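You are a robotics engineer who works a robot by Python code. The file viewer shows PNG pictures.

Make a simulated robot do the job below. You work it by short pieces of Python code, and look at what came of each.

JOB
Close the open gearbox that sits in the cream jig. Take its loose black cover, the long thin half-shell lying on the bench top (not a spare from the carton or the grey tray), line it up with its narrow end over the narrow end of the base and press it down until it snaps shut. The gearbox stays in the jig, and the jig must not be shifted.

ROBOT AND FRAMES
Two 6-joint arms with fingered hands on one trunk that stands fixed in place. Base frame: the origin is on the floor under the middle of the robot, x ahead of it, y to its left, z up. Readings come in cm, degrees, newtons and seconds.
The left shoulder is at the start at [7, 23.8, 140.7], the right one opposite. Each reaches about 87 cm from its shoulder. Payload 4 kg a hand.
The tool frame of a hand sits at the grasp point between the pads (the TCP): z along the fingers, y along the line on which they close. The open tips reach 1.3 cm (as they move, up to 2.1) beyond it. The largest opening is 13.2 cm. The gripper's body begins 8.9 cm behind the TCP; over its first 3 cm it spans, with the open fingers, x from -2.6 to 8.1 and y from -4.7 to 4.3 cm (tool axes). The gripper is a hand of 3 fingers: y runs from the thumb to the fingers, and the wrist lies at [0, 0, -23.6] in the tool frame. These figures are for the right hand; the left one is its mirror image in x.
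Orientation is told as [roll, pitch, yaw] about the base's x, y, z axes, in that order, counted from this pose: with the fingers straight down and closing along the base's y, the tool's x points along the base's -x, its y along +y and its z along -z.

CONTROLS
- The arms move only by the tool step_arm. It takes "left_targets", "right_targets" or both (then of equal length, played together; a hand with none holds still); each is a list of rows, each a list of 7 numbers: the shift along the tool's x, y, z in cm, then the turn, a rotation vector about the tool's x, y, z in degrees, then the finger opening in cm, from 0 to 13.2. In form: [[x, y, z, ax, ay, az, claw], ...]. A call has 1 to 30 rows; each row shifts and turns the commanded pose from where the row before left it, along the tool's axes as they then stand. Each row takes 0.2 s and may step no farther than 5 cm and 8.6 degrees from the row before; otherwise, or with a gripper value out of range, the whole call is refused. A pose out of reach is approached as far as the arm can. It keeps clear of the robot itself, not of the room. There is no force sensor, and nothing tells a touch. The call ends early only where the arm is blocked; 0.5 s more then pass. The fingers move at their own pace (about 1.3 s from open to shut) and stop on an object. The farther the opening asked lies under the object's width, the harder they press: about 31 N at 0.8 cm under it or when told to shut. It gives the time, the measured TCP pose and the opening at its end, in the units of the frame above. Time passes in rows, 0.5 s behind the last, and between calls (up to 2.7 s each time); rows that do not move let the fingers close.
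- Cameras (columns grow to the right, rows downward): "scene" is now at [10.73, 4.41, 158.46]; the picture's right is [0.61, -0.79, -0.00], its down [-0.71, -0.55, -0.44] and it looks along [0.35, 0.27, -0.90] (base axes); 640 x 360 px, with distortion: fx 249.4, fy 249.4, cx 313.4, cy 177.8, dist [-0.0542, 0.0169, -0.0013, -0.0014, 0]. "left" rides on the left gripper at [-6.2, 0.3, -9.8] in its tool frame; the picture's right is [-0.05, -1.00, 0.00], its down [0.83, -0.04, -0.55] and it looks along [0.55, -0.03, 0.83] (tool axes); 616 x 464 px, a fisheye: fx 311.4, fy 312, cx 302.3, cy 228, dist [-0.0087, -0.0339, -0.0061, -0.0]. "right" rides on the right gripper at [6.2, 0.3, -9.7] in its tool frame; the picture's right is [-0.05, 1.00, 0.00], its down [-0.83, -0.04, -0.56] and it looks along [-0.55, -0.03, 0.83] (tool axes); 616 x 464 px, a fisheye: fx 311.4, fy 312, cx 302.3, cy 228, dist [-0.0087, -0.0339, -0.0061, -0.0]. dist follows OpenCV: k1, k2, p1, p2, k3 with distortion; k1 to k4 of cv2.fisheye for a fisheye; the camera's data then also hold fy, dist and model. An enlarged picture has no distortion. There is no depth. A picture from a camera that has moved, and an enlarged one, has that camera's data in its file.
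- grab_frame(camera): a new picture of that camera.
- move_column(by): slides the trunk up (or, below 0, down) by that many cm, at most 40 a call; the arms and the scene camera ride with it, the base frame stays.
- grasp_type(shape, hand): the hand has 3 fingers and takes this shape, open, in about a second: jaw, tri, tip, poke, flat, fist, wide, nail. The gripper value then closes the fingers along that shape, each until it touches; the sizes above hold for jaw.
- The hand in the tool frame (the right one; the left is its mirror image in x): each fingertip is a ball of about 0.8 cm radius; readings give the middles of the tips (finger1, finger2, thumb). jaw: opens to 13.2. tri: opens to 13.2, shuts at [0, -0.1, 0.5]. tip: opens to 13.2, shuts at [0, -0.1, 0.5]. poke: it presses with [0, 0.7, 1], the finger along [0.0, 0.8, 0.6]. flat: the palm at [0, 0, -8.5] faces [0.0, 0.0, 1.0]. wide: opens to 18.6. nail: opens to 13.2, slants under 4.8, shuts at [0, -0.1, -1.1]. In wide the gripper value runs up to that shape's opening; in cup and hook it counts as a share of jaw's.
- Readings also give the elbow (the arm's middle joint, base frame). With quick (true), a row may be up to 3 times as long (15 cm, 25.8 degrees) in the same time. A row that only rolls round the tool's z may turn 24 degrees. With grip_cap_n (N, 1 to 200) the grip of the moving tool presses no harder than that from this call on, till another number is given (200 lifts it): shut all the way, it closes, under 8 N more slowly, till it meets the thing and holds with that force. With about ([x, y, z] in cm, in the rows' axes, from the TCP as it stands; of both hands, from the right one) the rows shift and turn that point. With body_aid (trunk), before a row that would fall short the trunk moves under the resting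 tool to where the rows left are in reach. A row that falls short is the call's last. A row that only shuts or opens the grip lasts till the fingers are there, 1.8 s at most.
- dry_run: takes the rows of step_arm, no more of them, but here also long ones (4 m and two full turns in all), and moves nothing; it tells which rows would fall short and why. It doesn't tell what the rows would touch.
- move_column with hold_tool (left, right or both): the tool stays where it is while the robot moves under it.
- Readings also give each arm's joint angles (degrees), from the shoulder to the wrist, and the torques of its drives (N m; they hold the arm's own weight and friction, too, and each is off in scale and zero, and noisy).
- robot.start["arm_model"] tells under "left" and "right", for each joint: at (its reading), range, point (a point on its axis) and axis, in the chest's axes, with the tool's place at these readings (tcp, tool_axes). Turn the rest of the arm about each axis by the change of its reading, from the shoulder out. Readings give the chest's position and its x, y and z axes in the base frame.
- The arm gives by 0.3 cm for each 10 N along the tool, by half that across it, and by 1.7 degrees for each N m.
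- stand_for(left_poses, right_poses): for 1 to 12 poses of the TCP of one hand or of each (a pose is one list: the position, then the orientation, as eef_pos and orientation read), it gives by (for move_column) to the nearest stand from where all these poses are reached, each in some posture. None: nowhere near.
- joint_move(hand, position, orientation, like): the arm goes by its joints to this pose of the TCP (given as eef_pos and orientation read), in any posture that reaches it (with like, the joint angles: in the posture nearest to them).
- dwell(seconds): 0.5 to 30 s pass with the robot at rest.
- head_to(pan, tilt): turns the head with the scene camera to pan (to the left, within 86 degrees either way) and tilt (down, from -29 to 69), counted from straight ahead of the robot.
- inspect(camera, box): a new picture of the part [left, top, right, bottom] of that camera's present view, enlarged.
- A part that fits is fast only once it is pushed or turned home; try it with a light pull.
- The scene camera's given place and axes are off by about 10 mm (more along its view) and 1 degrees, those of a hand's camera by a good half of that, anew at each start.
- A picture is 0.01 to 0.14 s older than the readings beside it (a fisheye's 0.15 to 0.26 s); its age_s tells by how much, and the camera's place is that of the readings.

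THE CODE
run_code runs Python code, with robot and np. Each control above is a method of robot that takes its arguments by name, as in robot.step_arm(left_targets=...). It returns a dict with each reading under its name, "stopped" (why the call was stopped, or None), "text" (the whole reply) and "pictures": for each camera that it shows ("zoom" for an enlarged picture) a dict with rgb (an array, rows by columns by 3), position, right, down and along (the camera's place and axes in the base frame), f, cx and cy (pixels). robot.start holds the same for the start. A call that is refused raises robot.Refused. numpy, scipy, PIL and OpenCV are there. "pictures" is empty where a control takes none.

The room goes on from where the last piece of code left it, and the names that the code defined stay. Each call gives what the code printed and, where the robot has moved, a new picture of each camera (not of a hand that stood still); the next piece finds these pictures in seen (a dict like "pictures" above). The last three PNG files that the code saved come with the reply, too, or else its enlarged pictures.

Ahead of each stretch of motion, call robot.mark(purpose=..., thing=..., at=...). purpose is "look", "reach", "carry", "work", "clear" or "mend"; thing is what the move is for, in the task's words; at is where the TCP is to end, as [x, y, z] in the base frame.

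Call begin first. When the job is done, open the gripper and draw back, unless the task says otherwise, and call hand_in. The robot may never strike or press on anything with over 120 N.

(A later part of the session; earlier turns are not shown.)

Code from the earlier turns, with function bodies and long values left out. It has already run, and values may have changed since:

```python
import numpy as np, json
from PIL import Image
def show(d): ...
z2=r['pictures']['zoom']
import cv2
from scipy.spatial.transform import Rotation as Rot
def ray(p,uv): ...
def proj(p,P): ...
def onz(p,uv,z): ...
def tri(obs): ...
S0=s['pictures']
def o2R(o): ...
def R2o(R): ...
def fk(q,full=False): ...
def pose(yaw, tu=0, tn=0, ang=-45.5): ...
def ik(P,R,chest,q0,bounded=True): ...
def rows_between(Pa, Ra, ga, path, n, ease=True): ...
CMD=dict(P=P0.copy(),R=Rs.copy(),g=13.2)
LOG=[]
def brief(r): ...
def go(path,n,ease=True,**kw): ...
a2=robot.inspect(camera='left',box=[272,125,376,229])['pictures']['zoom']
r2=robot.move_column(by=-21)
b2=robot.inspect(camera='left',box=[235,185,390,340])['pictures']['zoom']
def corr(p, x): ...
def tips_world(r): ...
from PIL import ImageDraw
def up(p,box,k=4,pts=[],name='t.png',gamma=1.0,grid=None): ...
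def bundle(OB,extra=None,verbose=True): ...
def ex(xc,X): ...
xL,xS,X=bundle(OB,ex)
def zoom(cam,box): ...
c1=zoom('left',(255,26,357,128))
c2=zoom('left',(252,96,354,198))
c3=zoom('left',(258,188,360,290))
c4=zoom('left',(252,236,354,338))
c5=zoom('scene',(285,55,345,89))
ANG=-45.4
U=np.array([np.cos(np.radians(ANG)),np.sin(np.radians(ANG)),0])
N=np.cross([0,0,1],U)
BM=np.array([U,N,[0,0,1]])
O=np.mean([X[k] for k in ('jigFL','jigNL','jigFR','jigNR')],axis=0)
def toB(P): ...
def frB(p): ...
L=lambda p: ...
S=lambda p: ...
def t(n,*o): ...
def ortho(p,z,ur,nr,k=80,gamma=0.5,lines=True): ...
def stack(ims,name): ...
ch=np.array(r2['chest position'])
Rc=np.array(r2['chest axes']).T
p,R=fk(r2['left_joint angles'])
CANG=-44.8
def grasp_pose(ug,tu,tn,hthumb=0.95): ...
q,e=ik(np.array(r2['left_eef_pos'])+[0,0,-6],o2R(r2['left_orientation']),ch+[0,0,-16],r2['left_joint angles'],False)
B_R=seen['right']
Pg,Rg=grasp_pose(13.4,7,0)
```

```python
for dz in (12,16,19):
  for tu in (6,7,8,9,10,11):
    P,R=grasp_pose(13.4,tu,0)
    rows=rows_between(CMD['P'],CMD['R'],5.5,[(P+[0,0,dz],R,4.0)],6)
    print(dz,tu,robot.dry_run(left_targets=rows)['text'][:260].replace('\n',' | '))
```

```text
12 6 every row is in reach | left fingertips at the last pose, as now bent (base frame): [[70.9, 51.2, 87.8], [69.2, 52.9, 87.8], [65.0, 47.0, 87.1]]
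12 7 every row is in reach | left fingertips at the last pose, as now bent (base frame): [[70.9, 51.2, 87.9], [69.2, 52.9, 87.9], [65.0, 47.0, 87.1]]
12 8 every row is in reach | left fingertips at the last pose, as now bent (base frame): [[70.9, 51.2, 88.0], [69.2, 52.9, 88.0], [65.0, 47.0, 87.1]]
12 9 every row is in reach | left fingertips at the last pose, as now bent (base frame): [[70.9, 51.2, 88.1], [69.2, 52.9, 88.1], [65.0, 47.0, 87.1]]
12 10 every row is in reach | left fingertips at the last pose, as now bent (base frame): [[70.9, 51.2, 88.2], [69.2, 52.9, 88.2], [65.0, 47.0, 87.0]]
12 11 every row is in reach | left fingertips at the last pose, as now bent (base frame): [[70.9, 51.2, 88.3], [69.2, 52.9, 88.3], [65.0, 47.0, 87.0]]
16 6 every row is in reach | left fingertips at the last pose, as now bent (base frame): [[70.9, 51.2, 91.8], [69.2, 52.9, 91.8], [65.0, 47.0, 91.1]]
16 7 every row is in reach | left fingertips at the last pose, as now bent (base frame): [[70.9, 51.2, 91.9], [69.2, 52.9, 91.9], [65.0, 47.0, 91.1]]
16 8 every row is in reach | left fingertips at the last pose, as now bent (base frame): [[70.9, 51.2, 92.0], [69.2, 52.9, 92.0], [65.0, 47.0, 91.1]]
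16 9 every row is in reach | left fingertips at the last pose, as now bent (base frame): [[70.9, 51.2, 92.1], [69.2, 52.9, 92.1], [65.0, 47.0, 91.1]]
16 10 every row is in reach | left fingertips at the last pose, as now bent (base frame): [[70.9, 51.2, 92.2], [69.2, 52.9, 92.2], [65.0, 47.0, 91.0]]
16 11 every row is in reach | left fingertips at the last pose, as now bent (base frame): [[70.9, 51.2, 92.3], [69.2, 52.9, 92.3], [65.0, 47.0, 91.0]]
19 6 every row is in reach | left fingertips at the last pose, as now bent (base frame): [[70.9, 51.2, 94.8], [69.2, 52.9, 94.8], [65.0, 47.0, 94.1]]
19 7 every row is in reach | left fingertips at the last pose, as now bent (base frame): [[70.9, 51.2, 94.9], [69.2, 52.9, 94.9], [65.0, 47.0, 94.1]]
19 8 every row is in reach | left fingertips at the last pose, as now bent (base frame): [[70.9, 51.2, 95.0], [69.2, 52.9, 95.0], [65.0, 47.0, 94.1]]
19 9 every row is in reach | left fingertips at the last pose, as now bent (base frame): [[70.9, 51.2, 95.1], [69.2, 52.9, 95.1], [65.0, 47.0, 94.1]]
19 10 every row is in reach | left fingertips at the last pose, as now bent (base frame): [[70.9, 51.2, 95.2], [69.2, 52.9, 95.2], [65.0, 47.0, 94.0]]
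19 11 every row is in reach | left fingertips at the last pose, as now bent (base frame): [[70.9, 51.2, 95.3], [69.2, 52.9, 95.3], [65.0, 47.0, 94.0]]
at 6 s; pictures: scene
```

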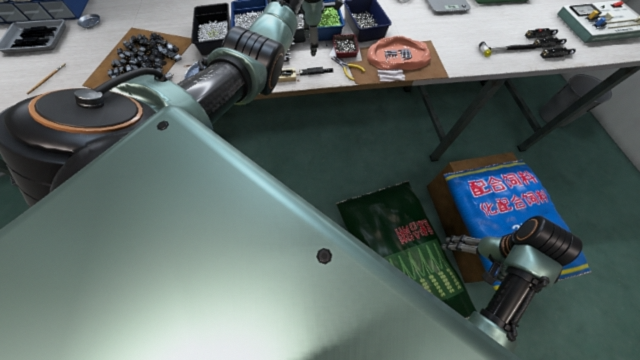

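```python
for dz in (16,):
  for tu in (0,2,3,4,5):
    P,R=grasp_pose(13.4,tu,0)
    rows=rows_between(CMD['P'],CMD['R'],5.5,[(P+[0,0,dz],R,4.0)],6)
    q,e=ik(P,R,ch+[0,0,-dz],[60,25,0,40,0,-100,25.],False)
    print(dz,tu,round(e,2),robot.dry_run(left_targets=rows)['text'][:400].replace('\n',' | '))
```

```text
16 0 1.44 left hand would fall short: row 4, 5, 6 (row 4: the arm is stretched; short by 0.7 cm and 1.0 degrees; no clear posture reaches the last pose from here; it does with the tool turned by [21.0, -21.0, 0.0] degrees about the base axes; with body_aid the robot looks for a place from which the rows are in reach) | left fingertips at the last pose, as now bent (base frame): [[70.9, 51.2, 91.2], [69.2, 52.
16 2 0.93 left hand would fall short: row 5, 6 (row 5: the arm is stretched; short by 0.8 cm and 1.0 degrees; no clear posture reaches the last pose from here; it does with the tool turned by [21.0, -21.0, 0.0] degrees about the base axes; with body_aid the robot looks for a place from which the rows are in reach) | left fingertips at the last pose, as now bent (base frame): [[70.9, 51.2, 91.4], [69.2, 52.9, 
16 3 0.68 left hand would fall short: row 5, 6 (row 5: the arm is stretched; short by 0.6 cm and 1.0 degrees; no clear posture reaches the last pose from here; it does with the tool turned by [11.0, -11.0, 0.0] degrees about the base axes; with body_aid the robot looks for a place from which the rows are in reach) | left fingertips at the last pose, as now bent (base frame): [[70.9, 51.2, 91.5], [69.2, 52.9, 
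16 4 0.43 left hand would fall short: row 6 (row 6: the arm is stretched; short by 0.6 cm and 1.0 degrees; no clear posture reaches the last pose from here; it does with the tool turned by [11.0, -11.0, 0.0] degrees about the base axes; with body_aid the robot looks for a place from which the rows are in reach) | left fingertips at the last pose, as now bent (base frame): [[70.9, 51.2, 91.6], [69.2, 52.9, 91.
16 5 0.18 every row is in reach | left fingertips at the last pose, as now bent (base frame): [[70.9, 51.2, 91.7], [69.2, 52.9, 91.7], [65.0, 47.0, 91.2]]
at 6 s; pictures: scene
```

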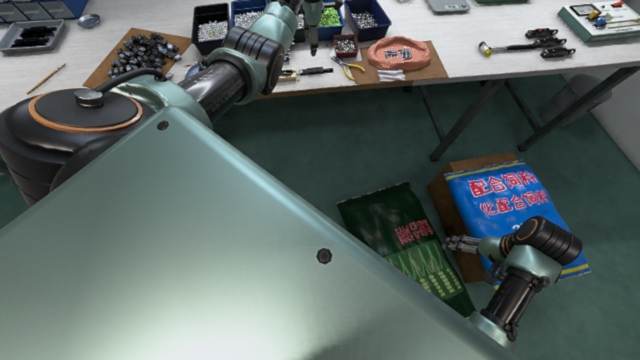

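```python
Pg,Rg=grasp_pose(13.4,7.5,0)
robot.mark(purpose='reach',thing='loose black cover',at=[float(v) for v in Pg])
r3=robot.move_column(by=-16,hold_tool='left'); brief(r3); LOG.append(r3)
if r3['stopped'] is None and np.linalg.norm(np.array(r3['left_eef_pos'])-CMD['P'])<0.8:
    print(r3['text'])
    d=np.array(r3['left_eef_pos'])-np.array(r2['left_eef_pos']); print('drift',d)
    r4=go([(Pg+[0,0,2.2],Rg,3.8)],8)
```

```text
stopped None t 9.5 pos [66.05, 48.47, 87.08] ori [8.2, 0.1, -45.4] open 5.56
 tips [[-1.24, 3.52, 0.56], [1.16, 3.44, 0.46], [-0.02, -3.68, 0.44]] 
 q [73.0, 23.3, 0.0, 44.9, 3.8, -111.5, 24.3] tau [17.61, 1.54, -0.11, 5.77, -0.05, 0.06, -0.02] chest [0.27, 0.12, 103.67]
 cmd [66.  48.5 87. ] [  8.    0.  -45.5]
time: 9.5
left_eef_pos: [66.05, 48.47, 87.08]
left_orientation: [8.2, 0.1, -45.4]
left_opening: 5.56
left_shape: jaw
left_fingertips: [[-1.24, 3.52, 0.56], [1.16, 3.44, 0.46], [-0.02, -3.68, 0.44]]
left_joint angles: [73.0, 23.3, 0.0, 44.9, 3.8, -111.5, 24.3]
left_joint torques: [17.61, 1.54, -0.11, 5.77, -0.05, 0.06, -0.02]
left_elbow: [36.13, 36.56, 98.13]
right_eef_pos: [43.25, -23.75, 53.33]
right_orientation: [-0.1, 0.0, 0.0]
right_opening: 13.21
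right_shape: jaw
right_fingertips: [[1.17, 7.42, 0.56], [-1.21, 7.43, 0.46], [-0.03, -7.46, 0.43]]
right_joint angles: [3.3, 0.0, 0.0, 101.6, -0.1, -104.8, -90.0]
right_joint torques: [8.38, -0.6, 0.1, 5.1, -0.08, -0.04, -0.02]
right_elbow: [11.99, -23.86, 71.71]
trunk travel left (down, up): [-48.2, 45.8]
chest position: [0.27, 0.12, 103.67]
chest axes: [[1.0, 0.0, -0.0029], [0.0, 1.0, -0.0007], [0.0029, 0.0007, 1.0]]
head pan, tilt: [37.7, 63.5]
drift [-0.01 -0.04 -0.05]
stopped None t 12.2 pos [67.56, 49.59, 78.13] ori [7.8, 0.1, -44.9] open 3.8
 tips [[-1.19, 2.7, 0.53], [1.18, 2.62, 0.45], [-0.04, -2.79, 0.47]] 
 q [70.4, 22.9, 0.0, 33.0, 4.3, -97.7, 24.7] tau [18.75, 2.75, 0.08, 5.92, -0.22, 0.02, -0.13] chest [0.26, 0.12, 103.67]
 cmd [67.66 49.59 78.05] [  7.5   0.  -44.8]
at 12 s; pictures: scene, right, left
```

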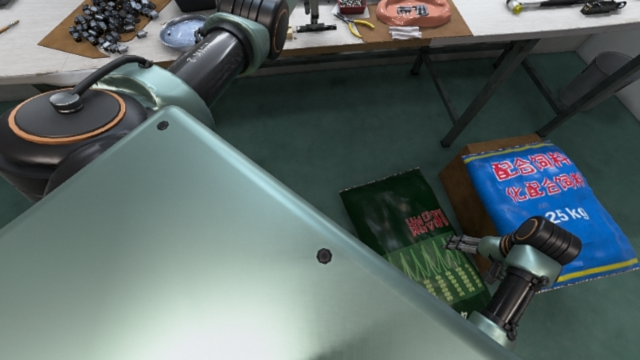

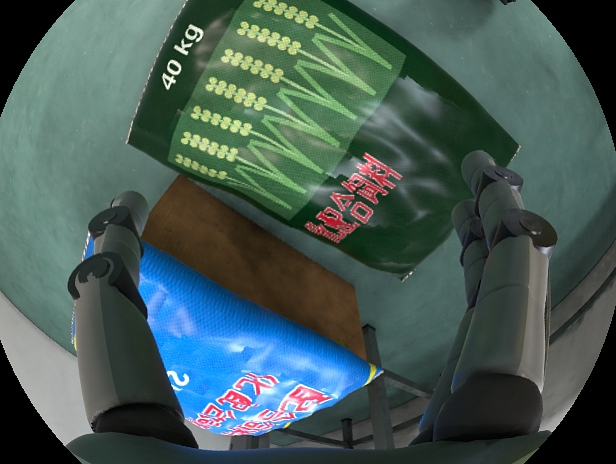

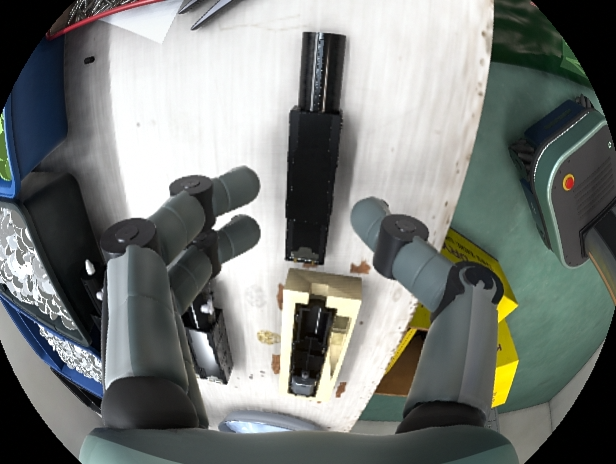

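```python
C_L=seen['left']; C_S=seen['scene']
d1=zoom('left',(255,22,385,152)); d2=zoom('left',(240,150,370,280)); d3=zoom('left',(250,262,400,412)); d4=zoom('scene',(280,2,350,41))
def coverpts():
    def cn(u): return 1.305+(u-8.53)*0.0103
    P=[(17.02,1.12,1.2),(17.02,-1.12,1.2),(20.65,.98,0.05),(20.65,-.98,0.05),(8.53,1.12,1.04),(8.53,-1.12,1.04)]
    return frB([(u,cn(u)+n,z) for u,n,z in P])
CP=np.r_[coverpts(),[X['pin1'],X['pin2']]]
JP=np.array([X[k] for k in ('jigFL','jigNL','jigFR','jigNR','jigFRb','jigNRb','stain','motordot')])
T=tips_world(r4)
def ov(p,f,P,T=None,k=1,gamma=.6,box=None):
    pc=f(p); pts=[tuple(a) for a in np.atleast_2d(proj(pc,P))]
    if T is not None: pts+=[tuple(a)+(p['f']*0.8/((t-pc['position'])@pc['along']),) for a,t in zip(proj(pc,T),T)]
    h,w=p['rgb'].shape[:2]
    return up(p,box or (0,0,w,h),k,pts,None,gamma,50)
def side(ims,name):
    I=Image.new('RGB',(sum(i.width for i in ims),max(i.height for i in ims))); x=0
    for i in ims: I.paste(i,(x,0)); x+=i.width
    I.save(name)
side([ov(d1,L,CP,k=2,box=(130,0,490,616)),ov(d2,L,CP,T,k=2)],'t1.png')
ov(d3,L,JP,k=2).save('t2.png'); ov(d4,S,np.r_[CP,JP],T,k=2).save('t3.png')
print(np.round(toB(T),2))
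```

```text
[[14.5   4.06  3.77]
 [12.13  3.95  3.84]
 [13.39 -1.4   3.09]]
at 12 s; pictures: t1.png, t2.png, t3.png
```

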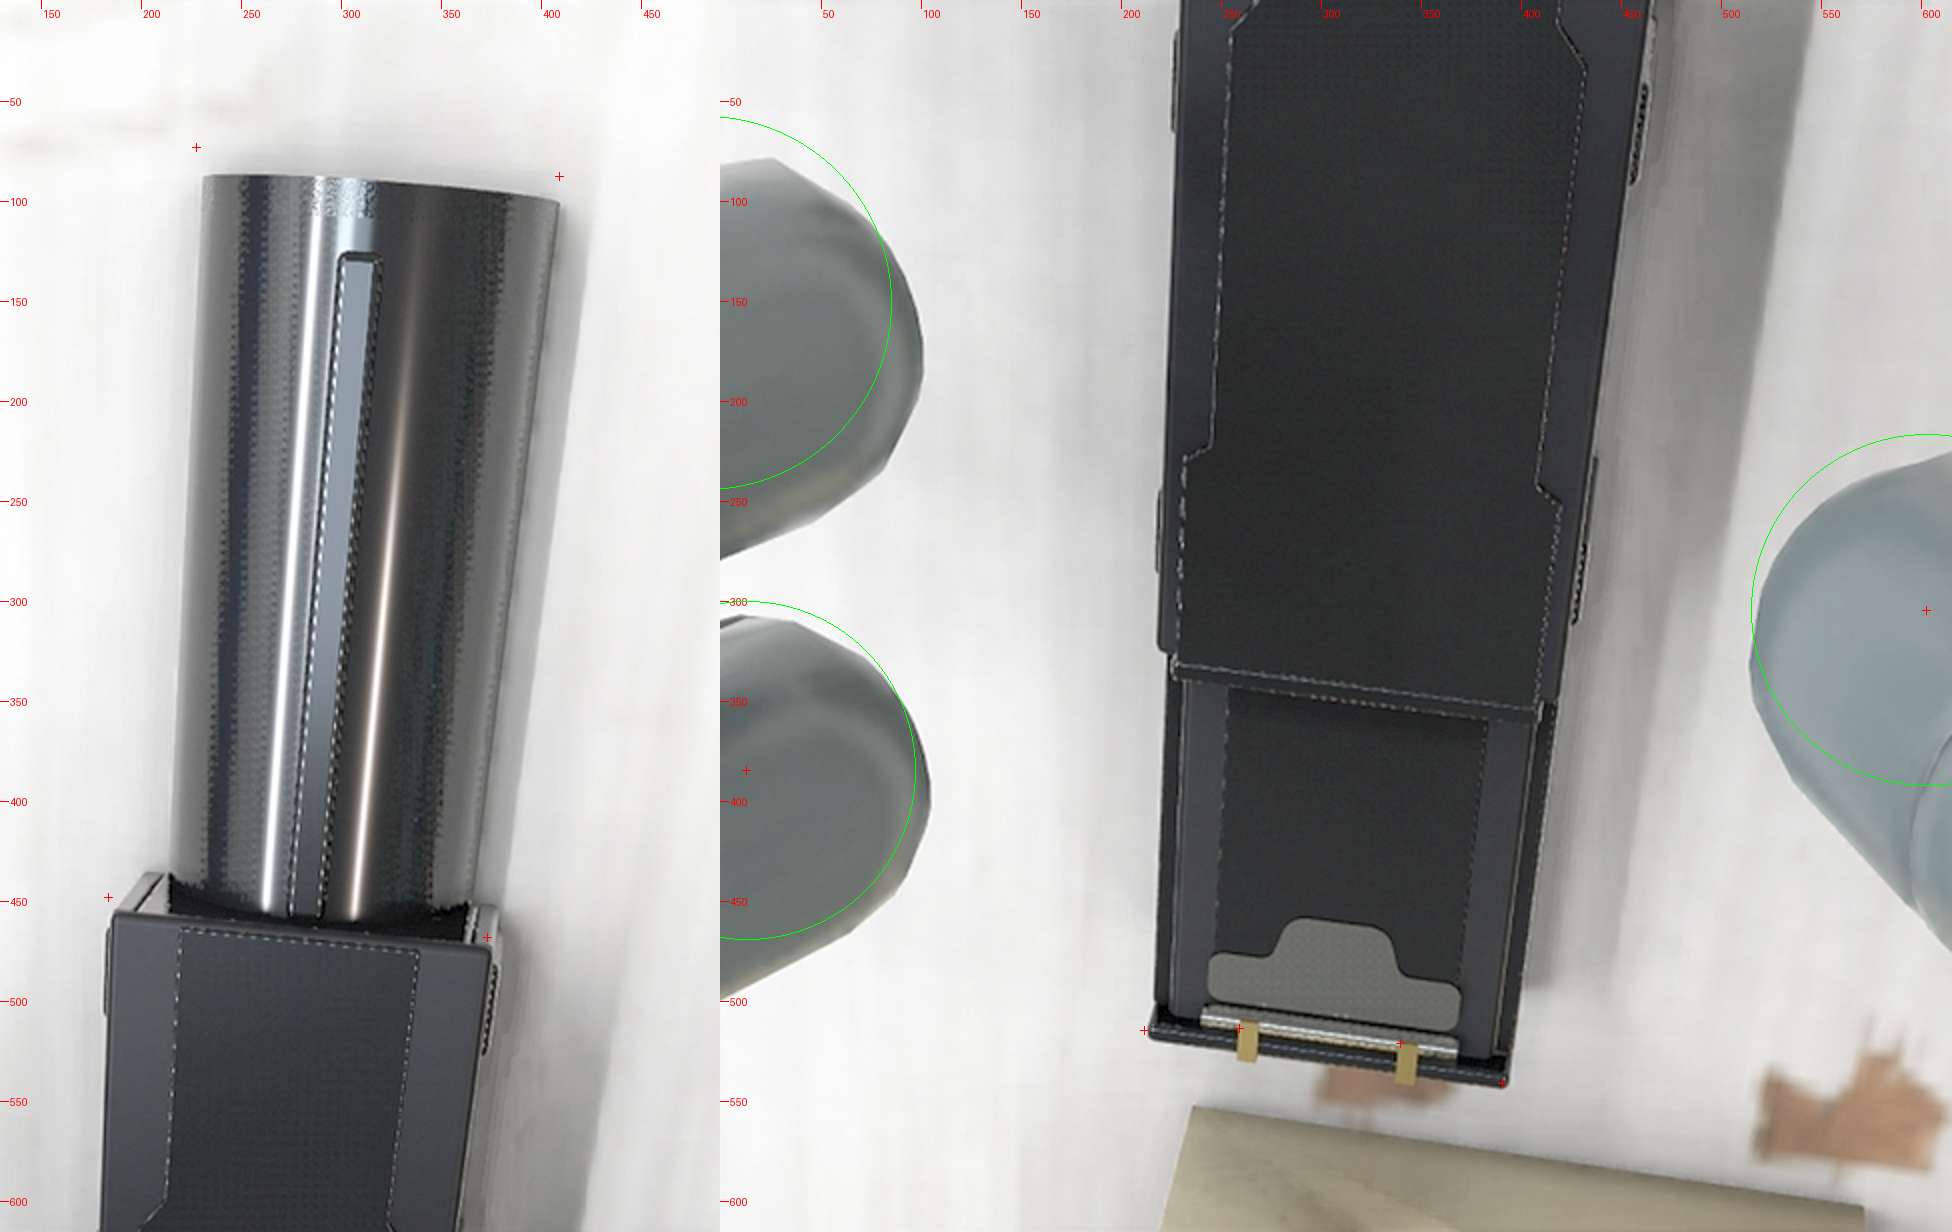

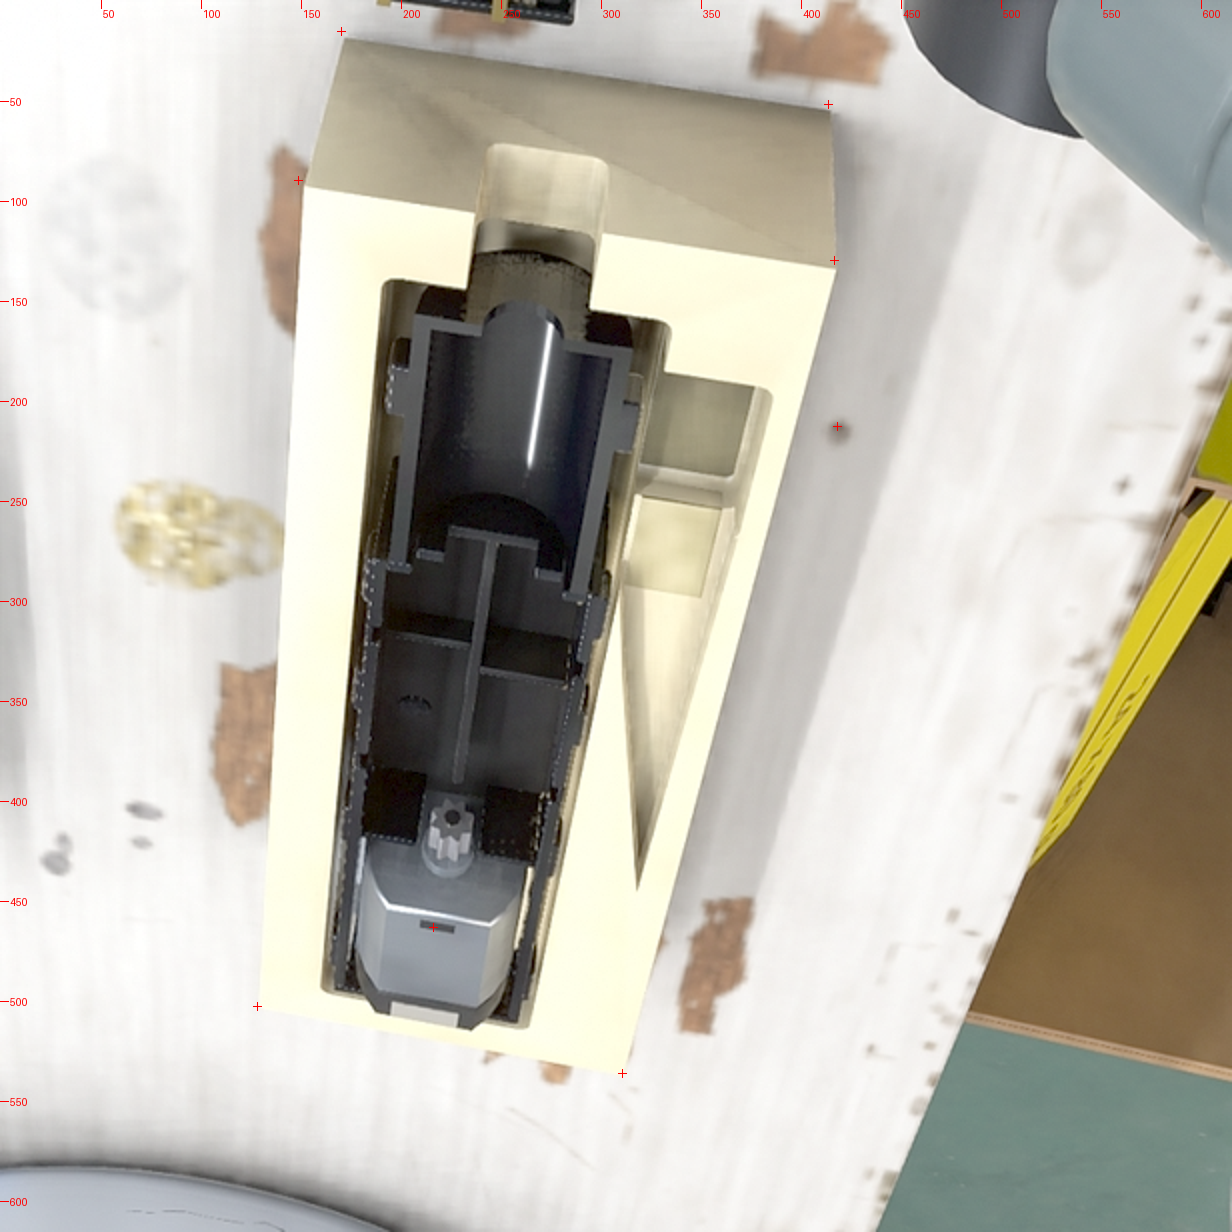

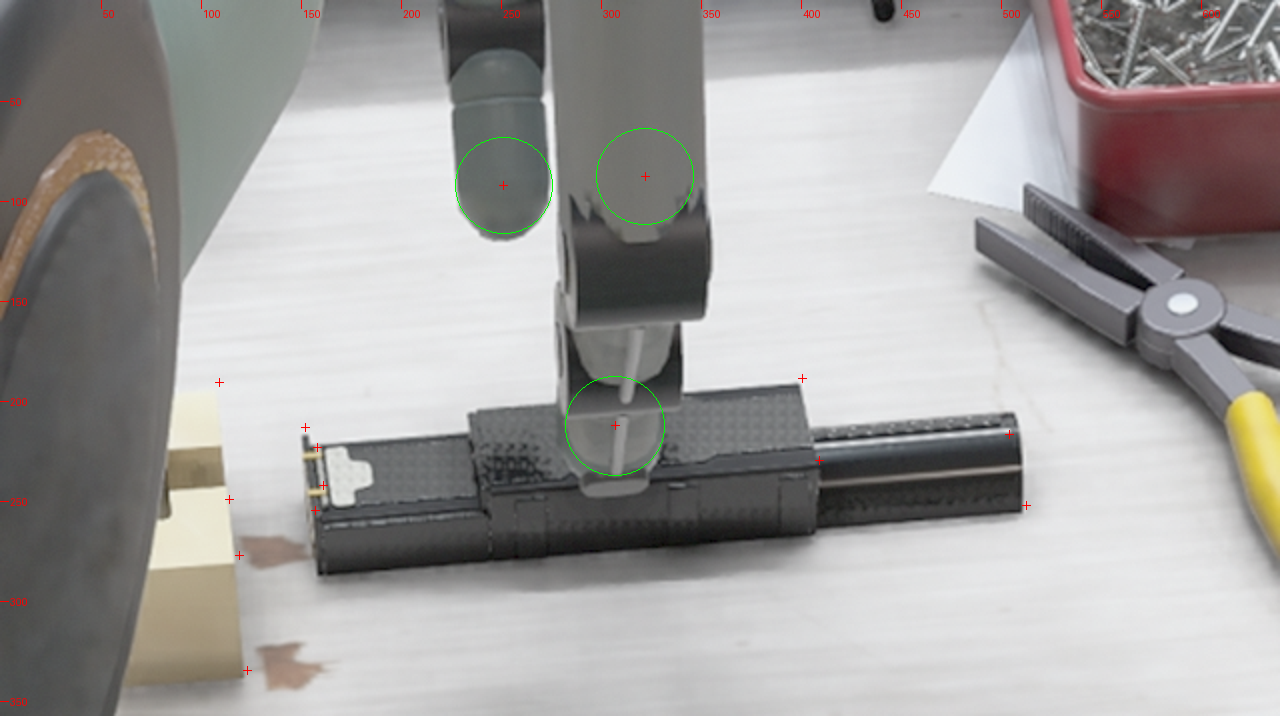

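```python
Pg,Rg=grasp_pose(13.4,6.9,0,0.93)
Pg=Pg+np.array([0.05,0,-0.06])
robot.mark(purpose='reach',thing='loose black cover',at=[float(v) for v in Pg])
r5=go([(Pg,Rg,3.4)],5)
print(np.round(toB(tips_world(r5)),2))
```

```text
stopped None t 13.5 pos [67.73, 49.52, 75.96] ori [7.1, 0.2, -44.8] open 3.34
 tips [[-1.17, 2.53, 0.65], [1.23, 2.51, 0.59], [-0.01, -2.59, 0.42]] 
 q [70.3, 22.7, 0.0, 29.3, 4.4, -94.3, 24.6] tau [18.36, 1.66, 0.31, 6.16, -0.18, -0.12, -0.06] chest [0.27, 0.12, 103.67]
 cmd [67.71 49.59 75.75] [  6.9   0.  -44.8]
[[14.64  3.98  1.42]
 [12.24  3.92  1.49]
 [13.53 -1.14  1.02]]
at 14 s; pictures: scene, left
```

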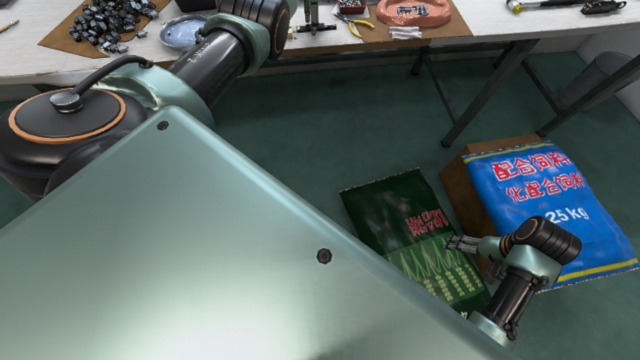

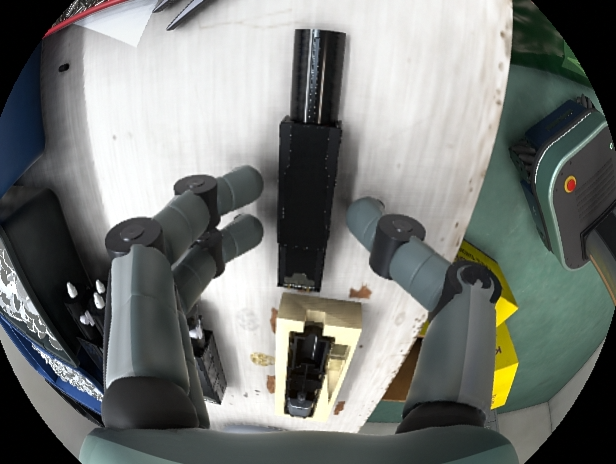

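```python
e4=zoom('scene',(290,8,344,38)); T=tips_world(r5)
ov(e4,S,np.r_[CP,JP],T,k=2).save('t1.png')
e2=zoom('left',(225,140,395,310)); ov(e2,L,CP,T,k=2).save('t2.png')
rr=robot.grab_frame(camera='left'); print(rr['text'][:600])
```

```text
taken
at 14 s; pictures: t1.png, t2.png
```

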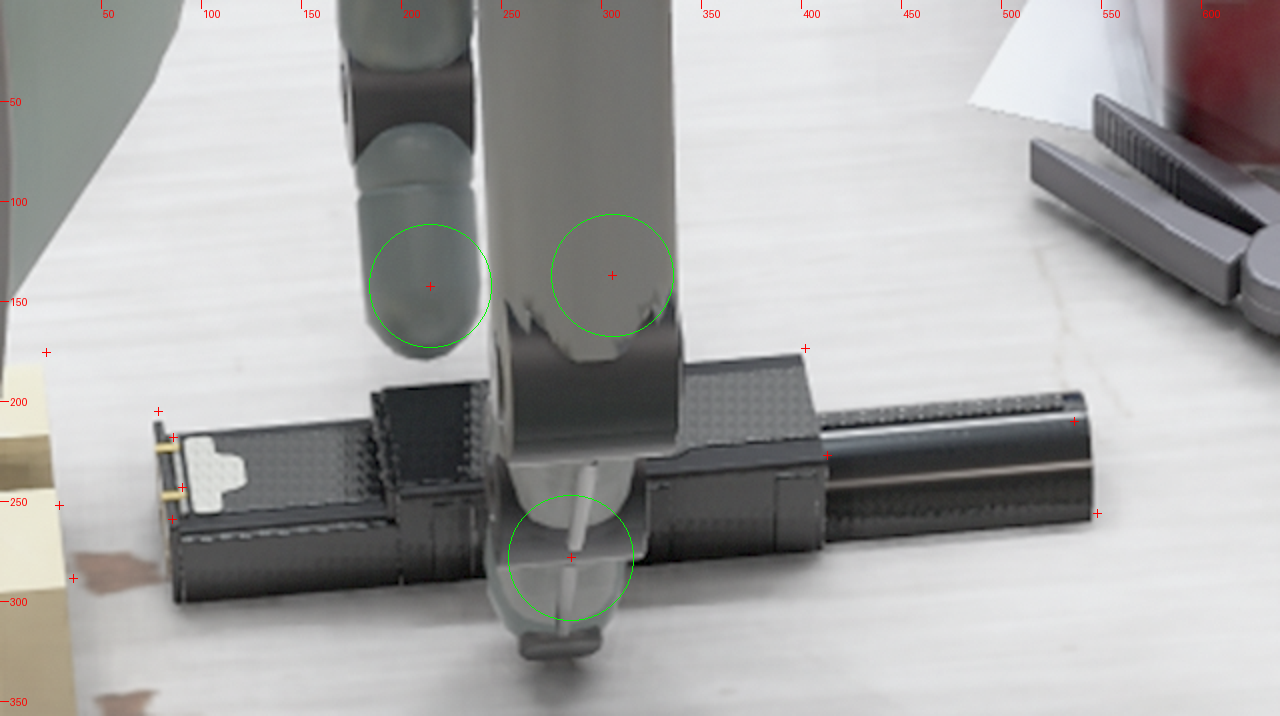

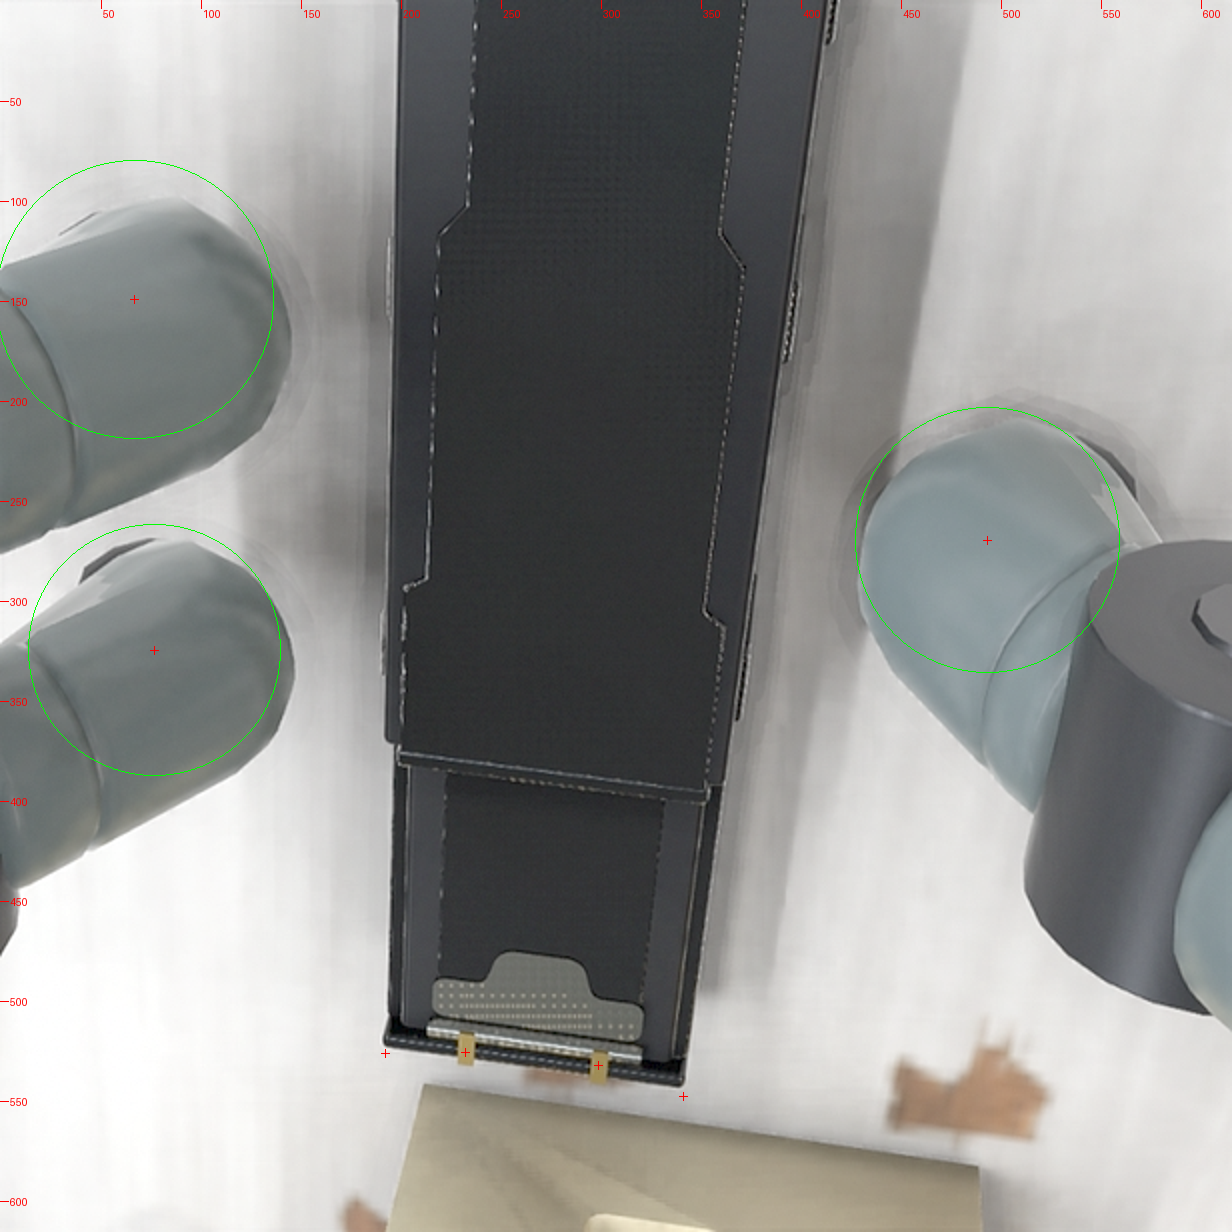

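```python
robot.mark(purpose='reach',thing='loose black cover',at=[float(v) for v in CMD['P']+[0,0,-0.12]])
d=CMD['R'].T@np.array([0,0,-0.12])
r6=robot.step_arm(left_targets=[[*map(float,d),0,0,0,3.0],[0,0,0,0,0,0,0.0]],grip_cap_n=12)
CMD['P']=CMD['P']+[0,0,-0.12]; CMD['g']=0.0; brief(r6); LOG.append(r6)
T=tips_world(r6); print(np.round(toB(T),2))
f4=zoom('scene',(290,8,344,38)); ov(f4,S,np.r_[CP,JP],T,k=2).save('t1.png')
f2=zoom('left',(225,140,395,310)); f1=zoom('left',(245,20,385,160)); side([ov(f1,L,CP,k=2,box=(130,0,490,616)),ov(f2,L,CP,T,k=2)],'t2.png')
```

```text
stopped None t 15.2 pos [67.76, 49.63, 75.84] ori [7.1, 0.2, -44.8] open 1.93
 tips [[-1.13, 1.78, 0.51], [1.25, 1.79, 0.53], [-0.06, -1.68, 0.37]] 
 q [70.5, 22.7, 0.0, 28.6, 4.3, -93.8, 24.5] tau [17.33, 1.79, 0.1, 5.41, -0.14, 0.0, -0.09] chest [0.24, 0.1, 103.68]
 cmd [67.71 49.59 75.63] [  6.9   0.  -44.8]
[[14.55  3.31  1.35]
 [12.17  3.3   1.34]
 [13.52 -0.15  1.06]]
at 15 s; pictures: scene, left, t1.png, t2.png
```

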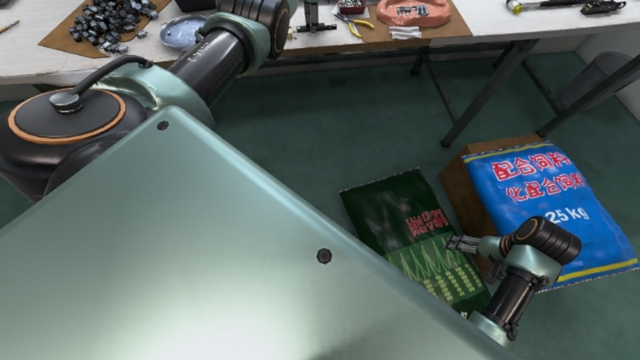

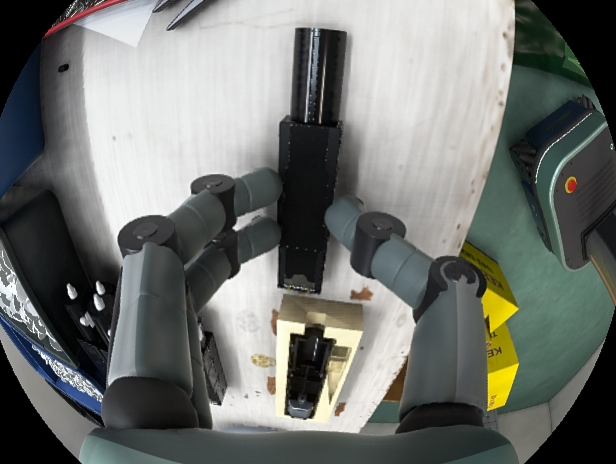

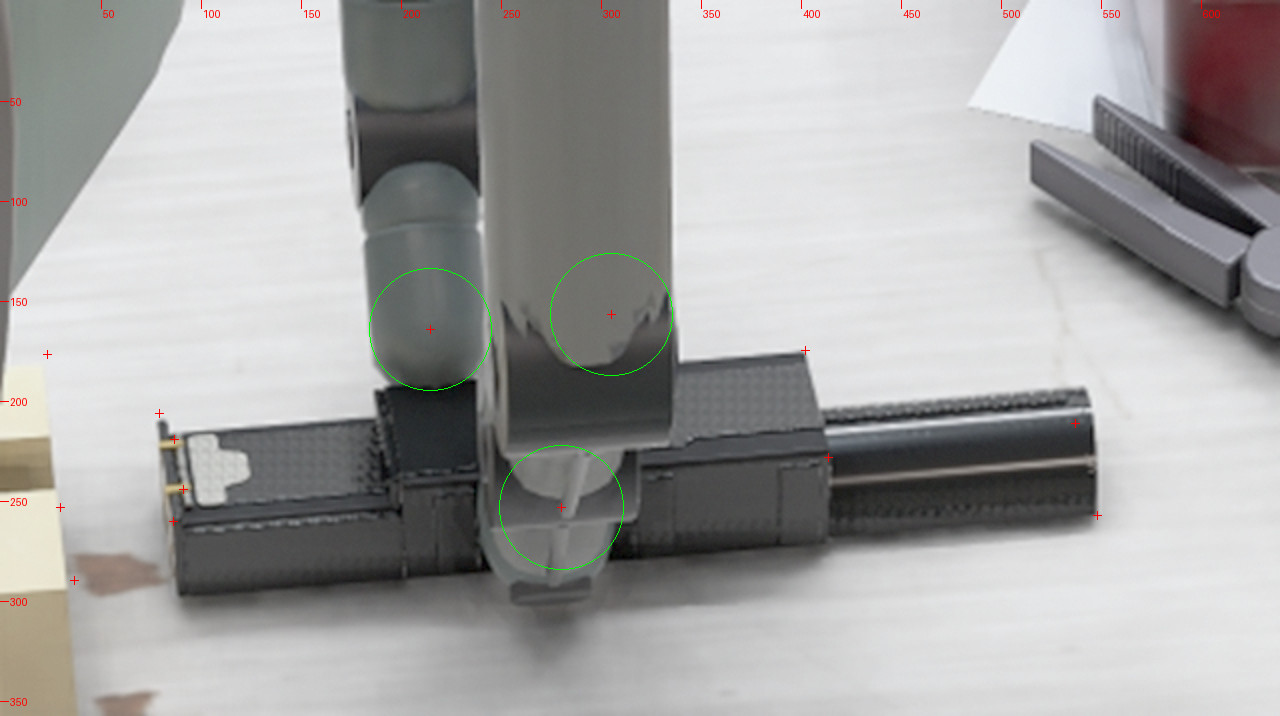

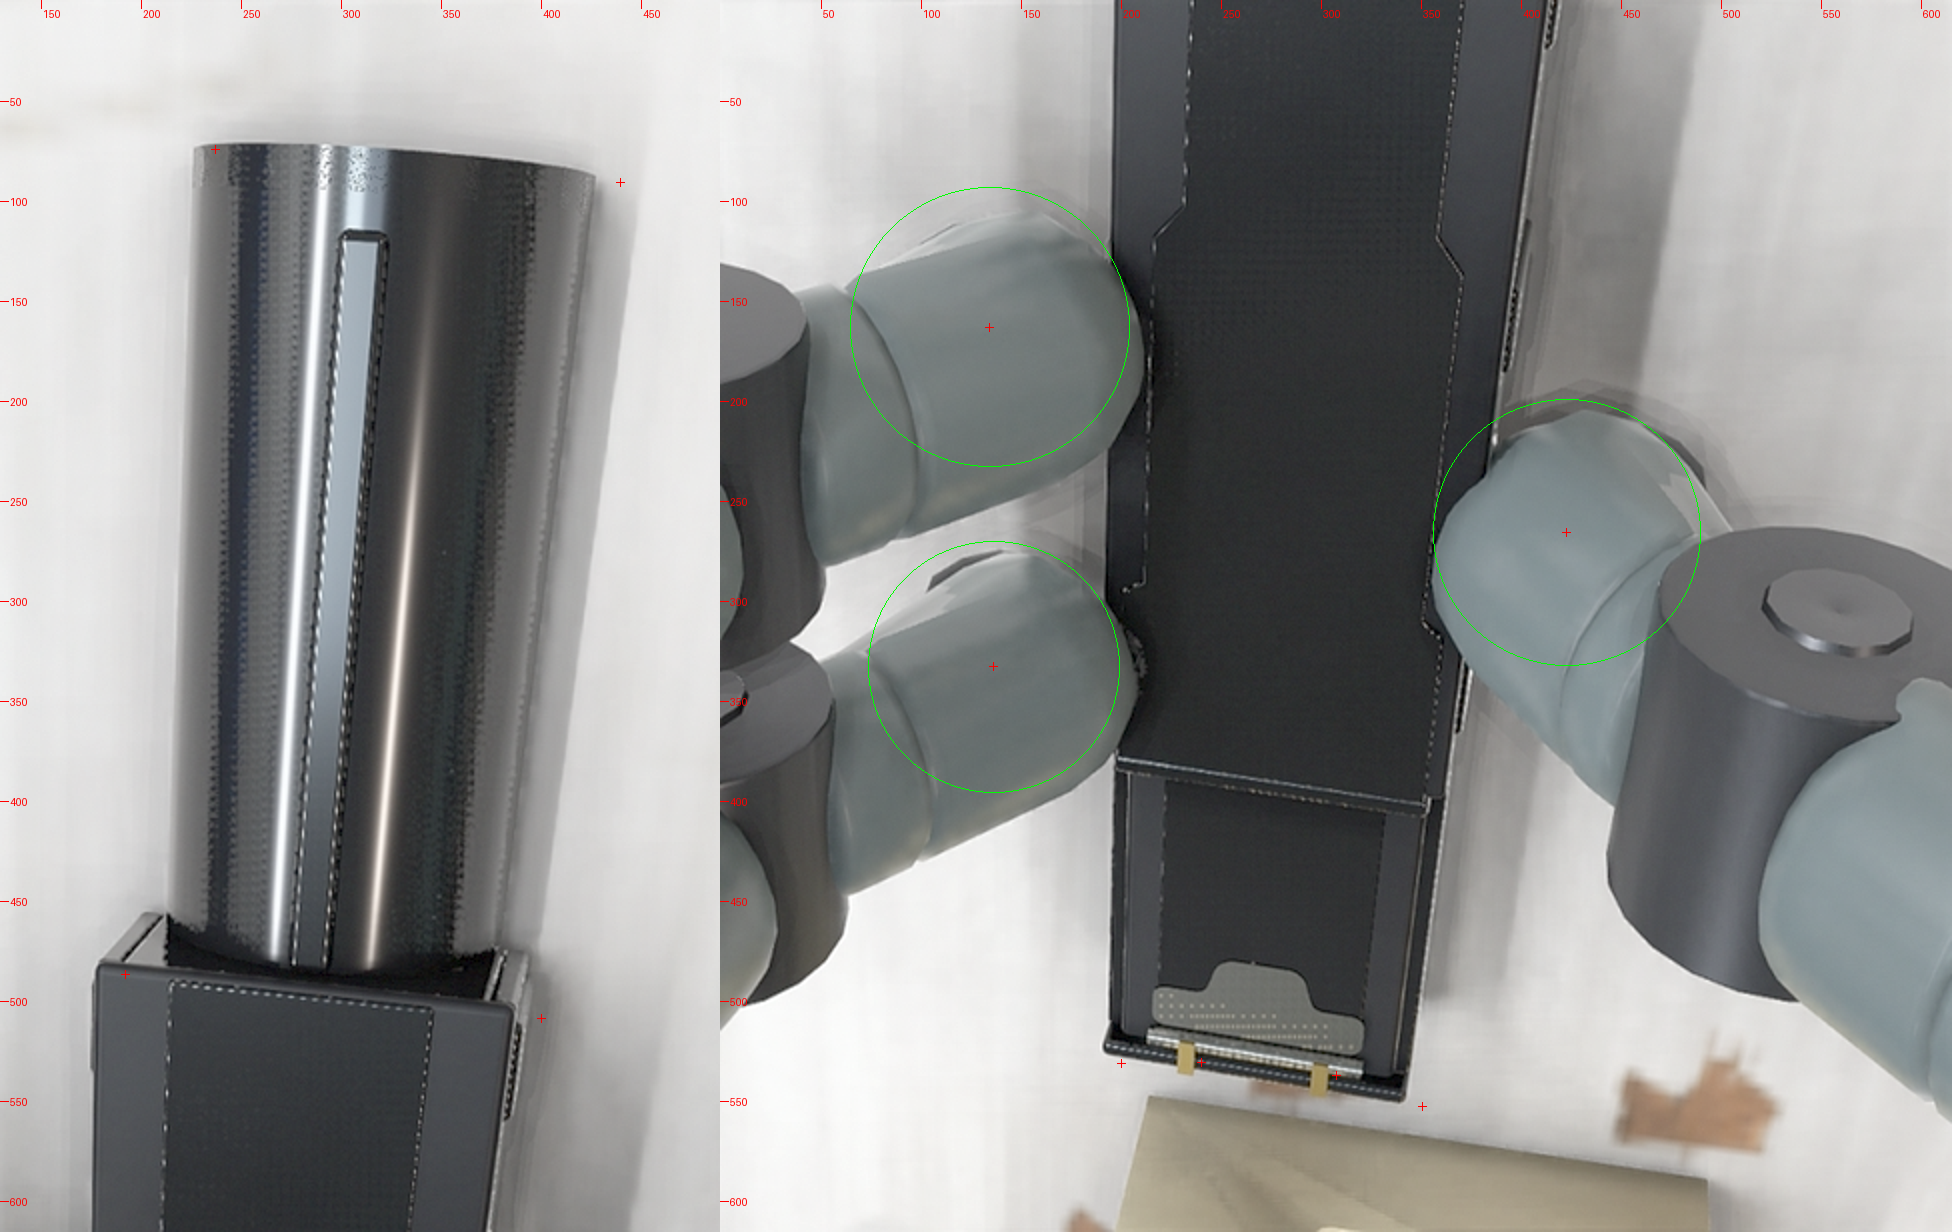

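```python
Pstart=CMD['P'].copy()
Rh=pose(ANG,6.9,0,ANG)
Ph=Pstart+BM.T@np.array([-14.72,-1.22,3.45])
path=[(Pstart+BM.T@np.array([-0.15,-0.1,2.6]),CMD['R'],0.0),(Pstart+BM.T@np.array([-3.0,-0.4,4.0]),CMD['R'],0.0),(Pstart+BM.T@np.array([-11.5,-1.1,4.0]),Rh,0.0),(Ph,Rh,0.0)]
rows=rows_between(CMD['P'],CMD['R'],0.0,path,14)
P=CMD['P'].copy();R=CMD['R'].copy()
for w in rows:
    P=P+R@np.array(w[:3]); R=R@Rot.from_rotvec(np.radians(w[3:6])).as_matrix(); print(np.round(toB(P)-toB(Pstart),2),end=' ')
print(robot.dry_run(left_targets=rows)['text'])
robot.mark(purpose='carry',thing='loose black cover',at=[float(v) for v in Ph])
r7=go(path,14)
```

```text
[-0.01 -0.01  0.74] [-0.06 -0.04  1.72] [-0.16 -0.1   2.64] [-1.07 -0.22  3.46] [-2.76 -0.38  3.99] [-4.3  -0.52  4.  ] [-5.93 -0.68  4.  ] [-7.59 -0.82  4.  ] [-9.22 -0.95  4.  ] [-10.74  -1.05   4.  ] [-12.08  -1.13   3.97] [-13.23  -1.18   3.79] [-14.12  -1.2    3.59] [-14.72  -1.22   3.45] every row is in reach
left fingertips at the last pose, as now bent (base frame): [[58.6, 59.7, 78.9], [56.9, 61.4, 78.9], [55.3, 58.1, 78.6]]
stopped None t 18.6 pos [56.35, 58.99, 79.32] ori [6.7, 0.3, -45.4] open 1.73
 tips [[-1.17, 1.59, 0.43], [1.17, 1.6, 0.48], [0.08, -1.28, 0.31]] 
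 q [50.7, 41.9, 0.0, 61.6, 25.3, -110.9, 22.4] tau [14.45, 6.45, -0.12, 4.77, -0.23, -0.02, -0.09] chest [0.23, 0.15, 103.67]
 cmd [56.51 59.22 79.08] [  6.9   0.  -45.4]
at 19 s; pictures: scene, left
```

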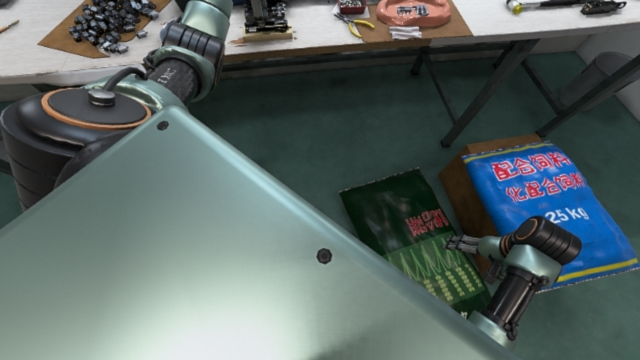

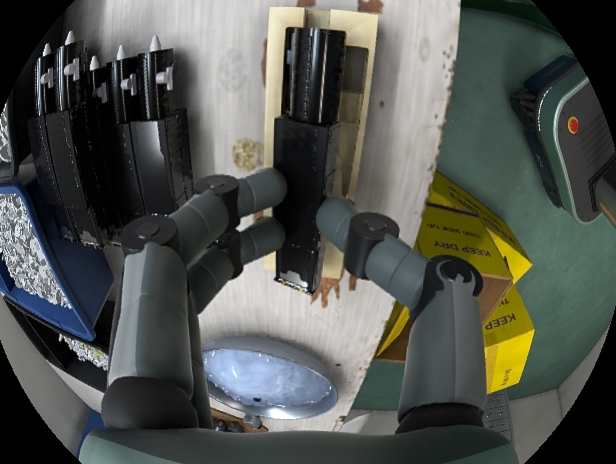

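```python
T=tips_world(r7); print(np.round(toB(T),2))
g4=zoom('scene',(236,8,300,44)); ov(g4,S,JP,T,k=2).save('t1.png')
g2=zoom('left',(225,140,395,310)); g1=zoom('left',(240,0,400,160)); side([ov(g1,L,JP,k=2,box=(60,0,560,616)),ov(g2,L,JP,T,k=2,box=(60,0,560,616))],'t2.png')
```

```text
[[-0.06  1.55  4.87]
 [-2.4   1.57  4.84]
 [-1.32 -1.31  4.66]]
at 19 s; pictures: t1.png, t2.png
```

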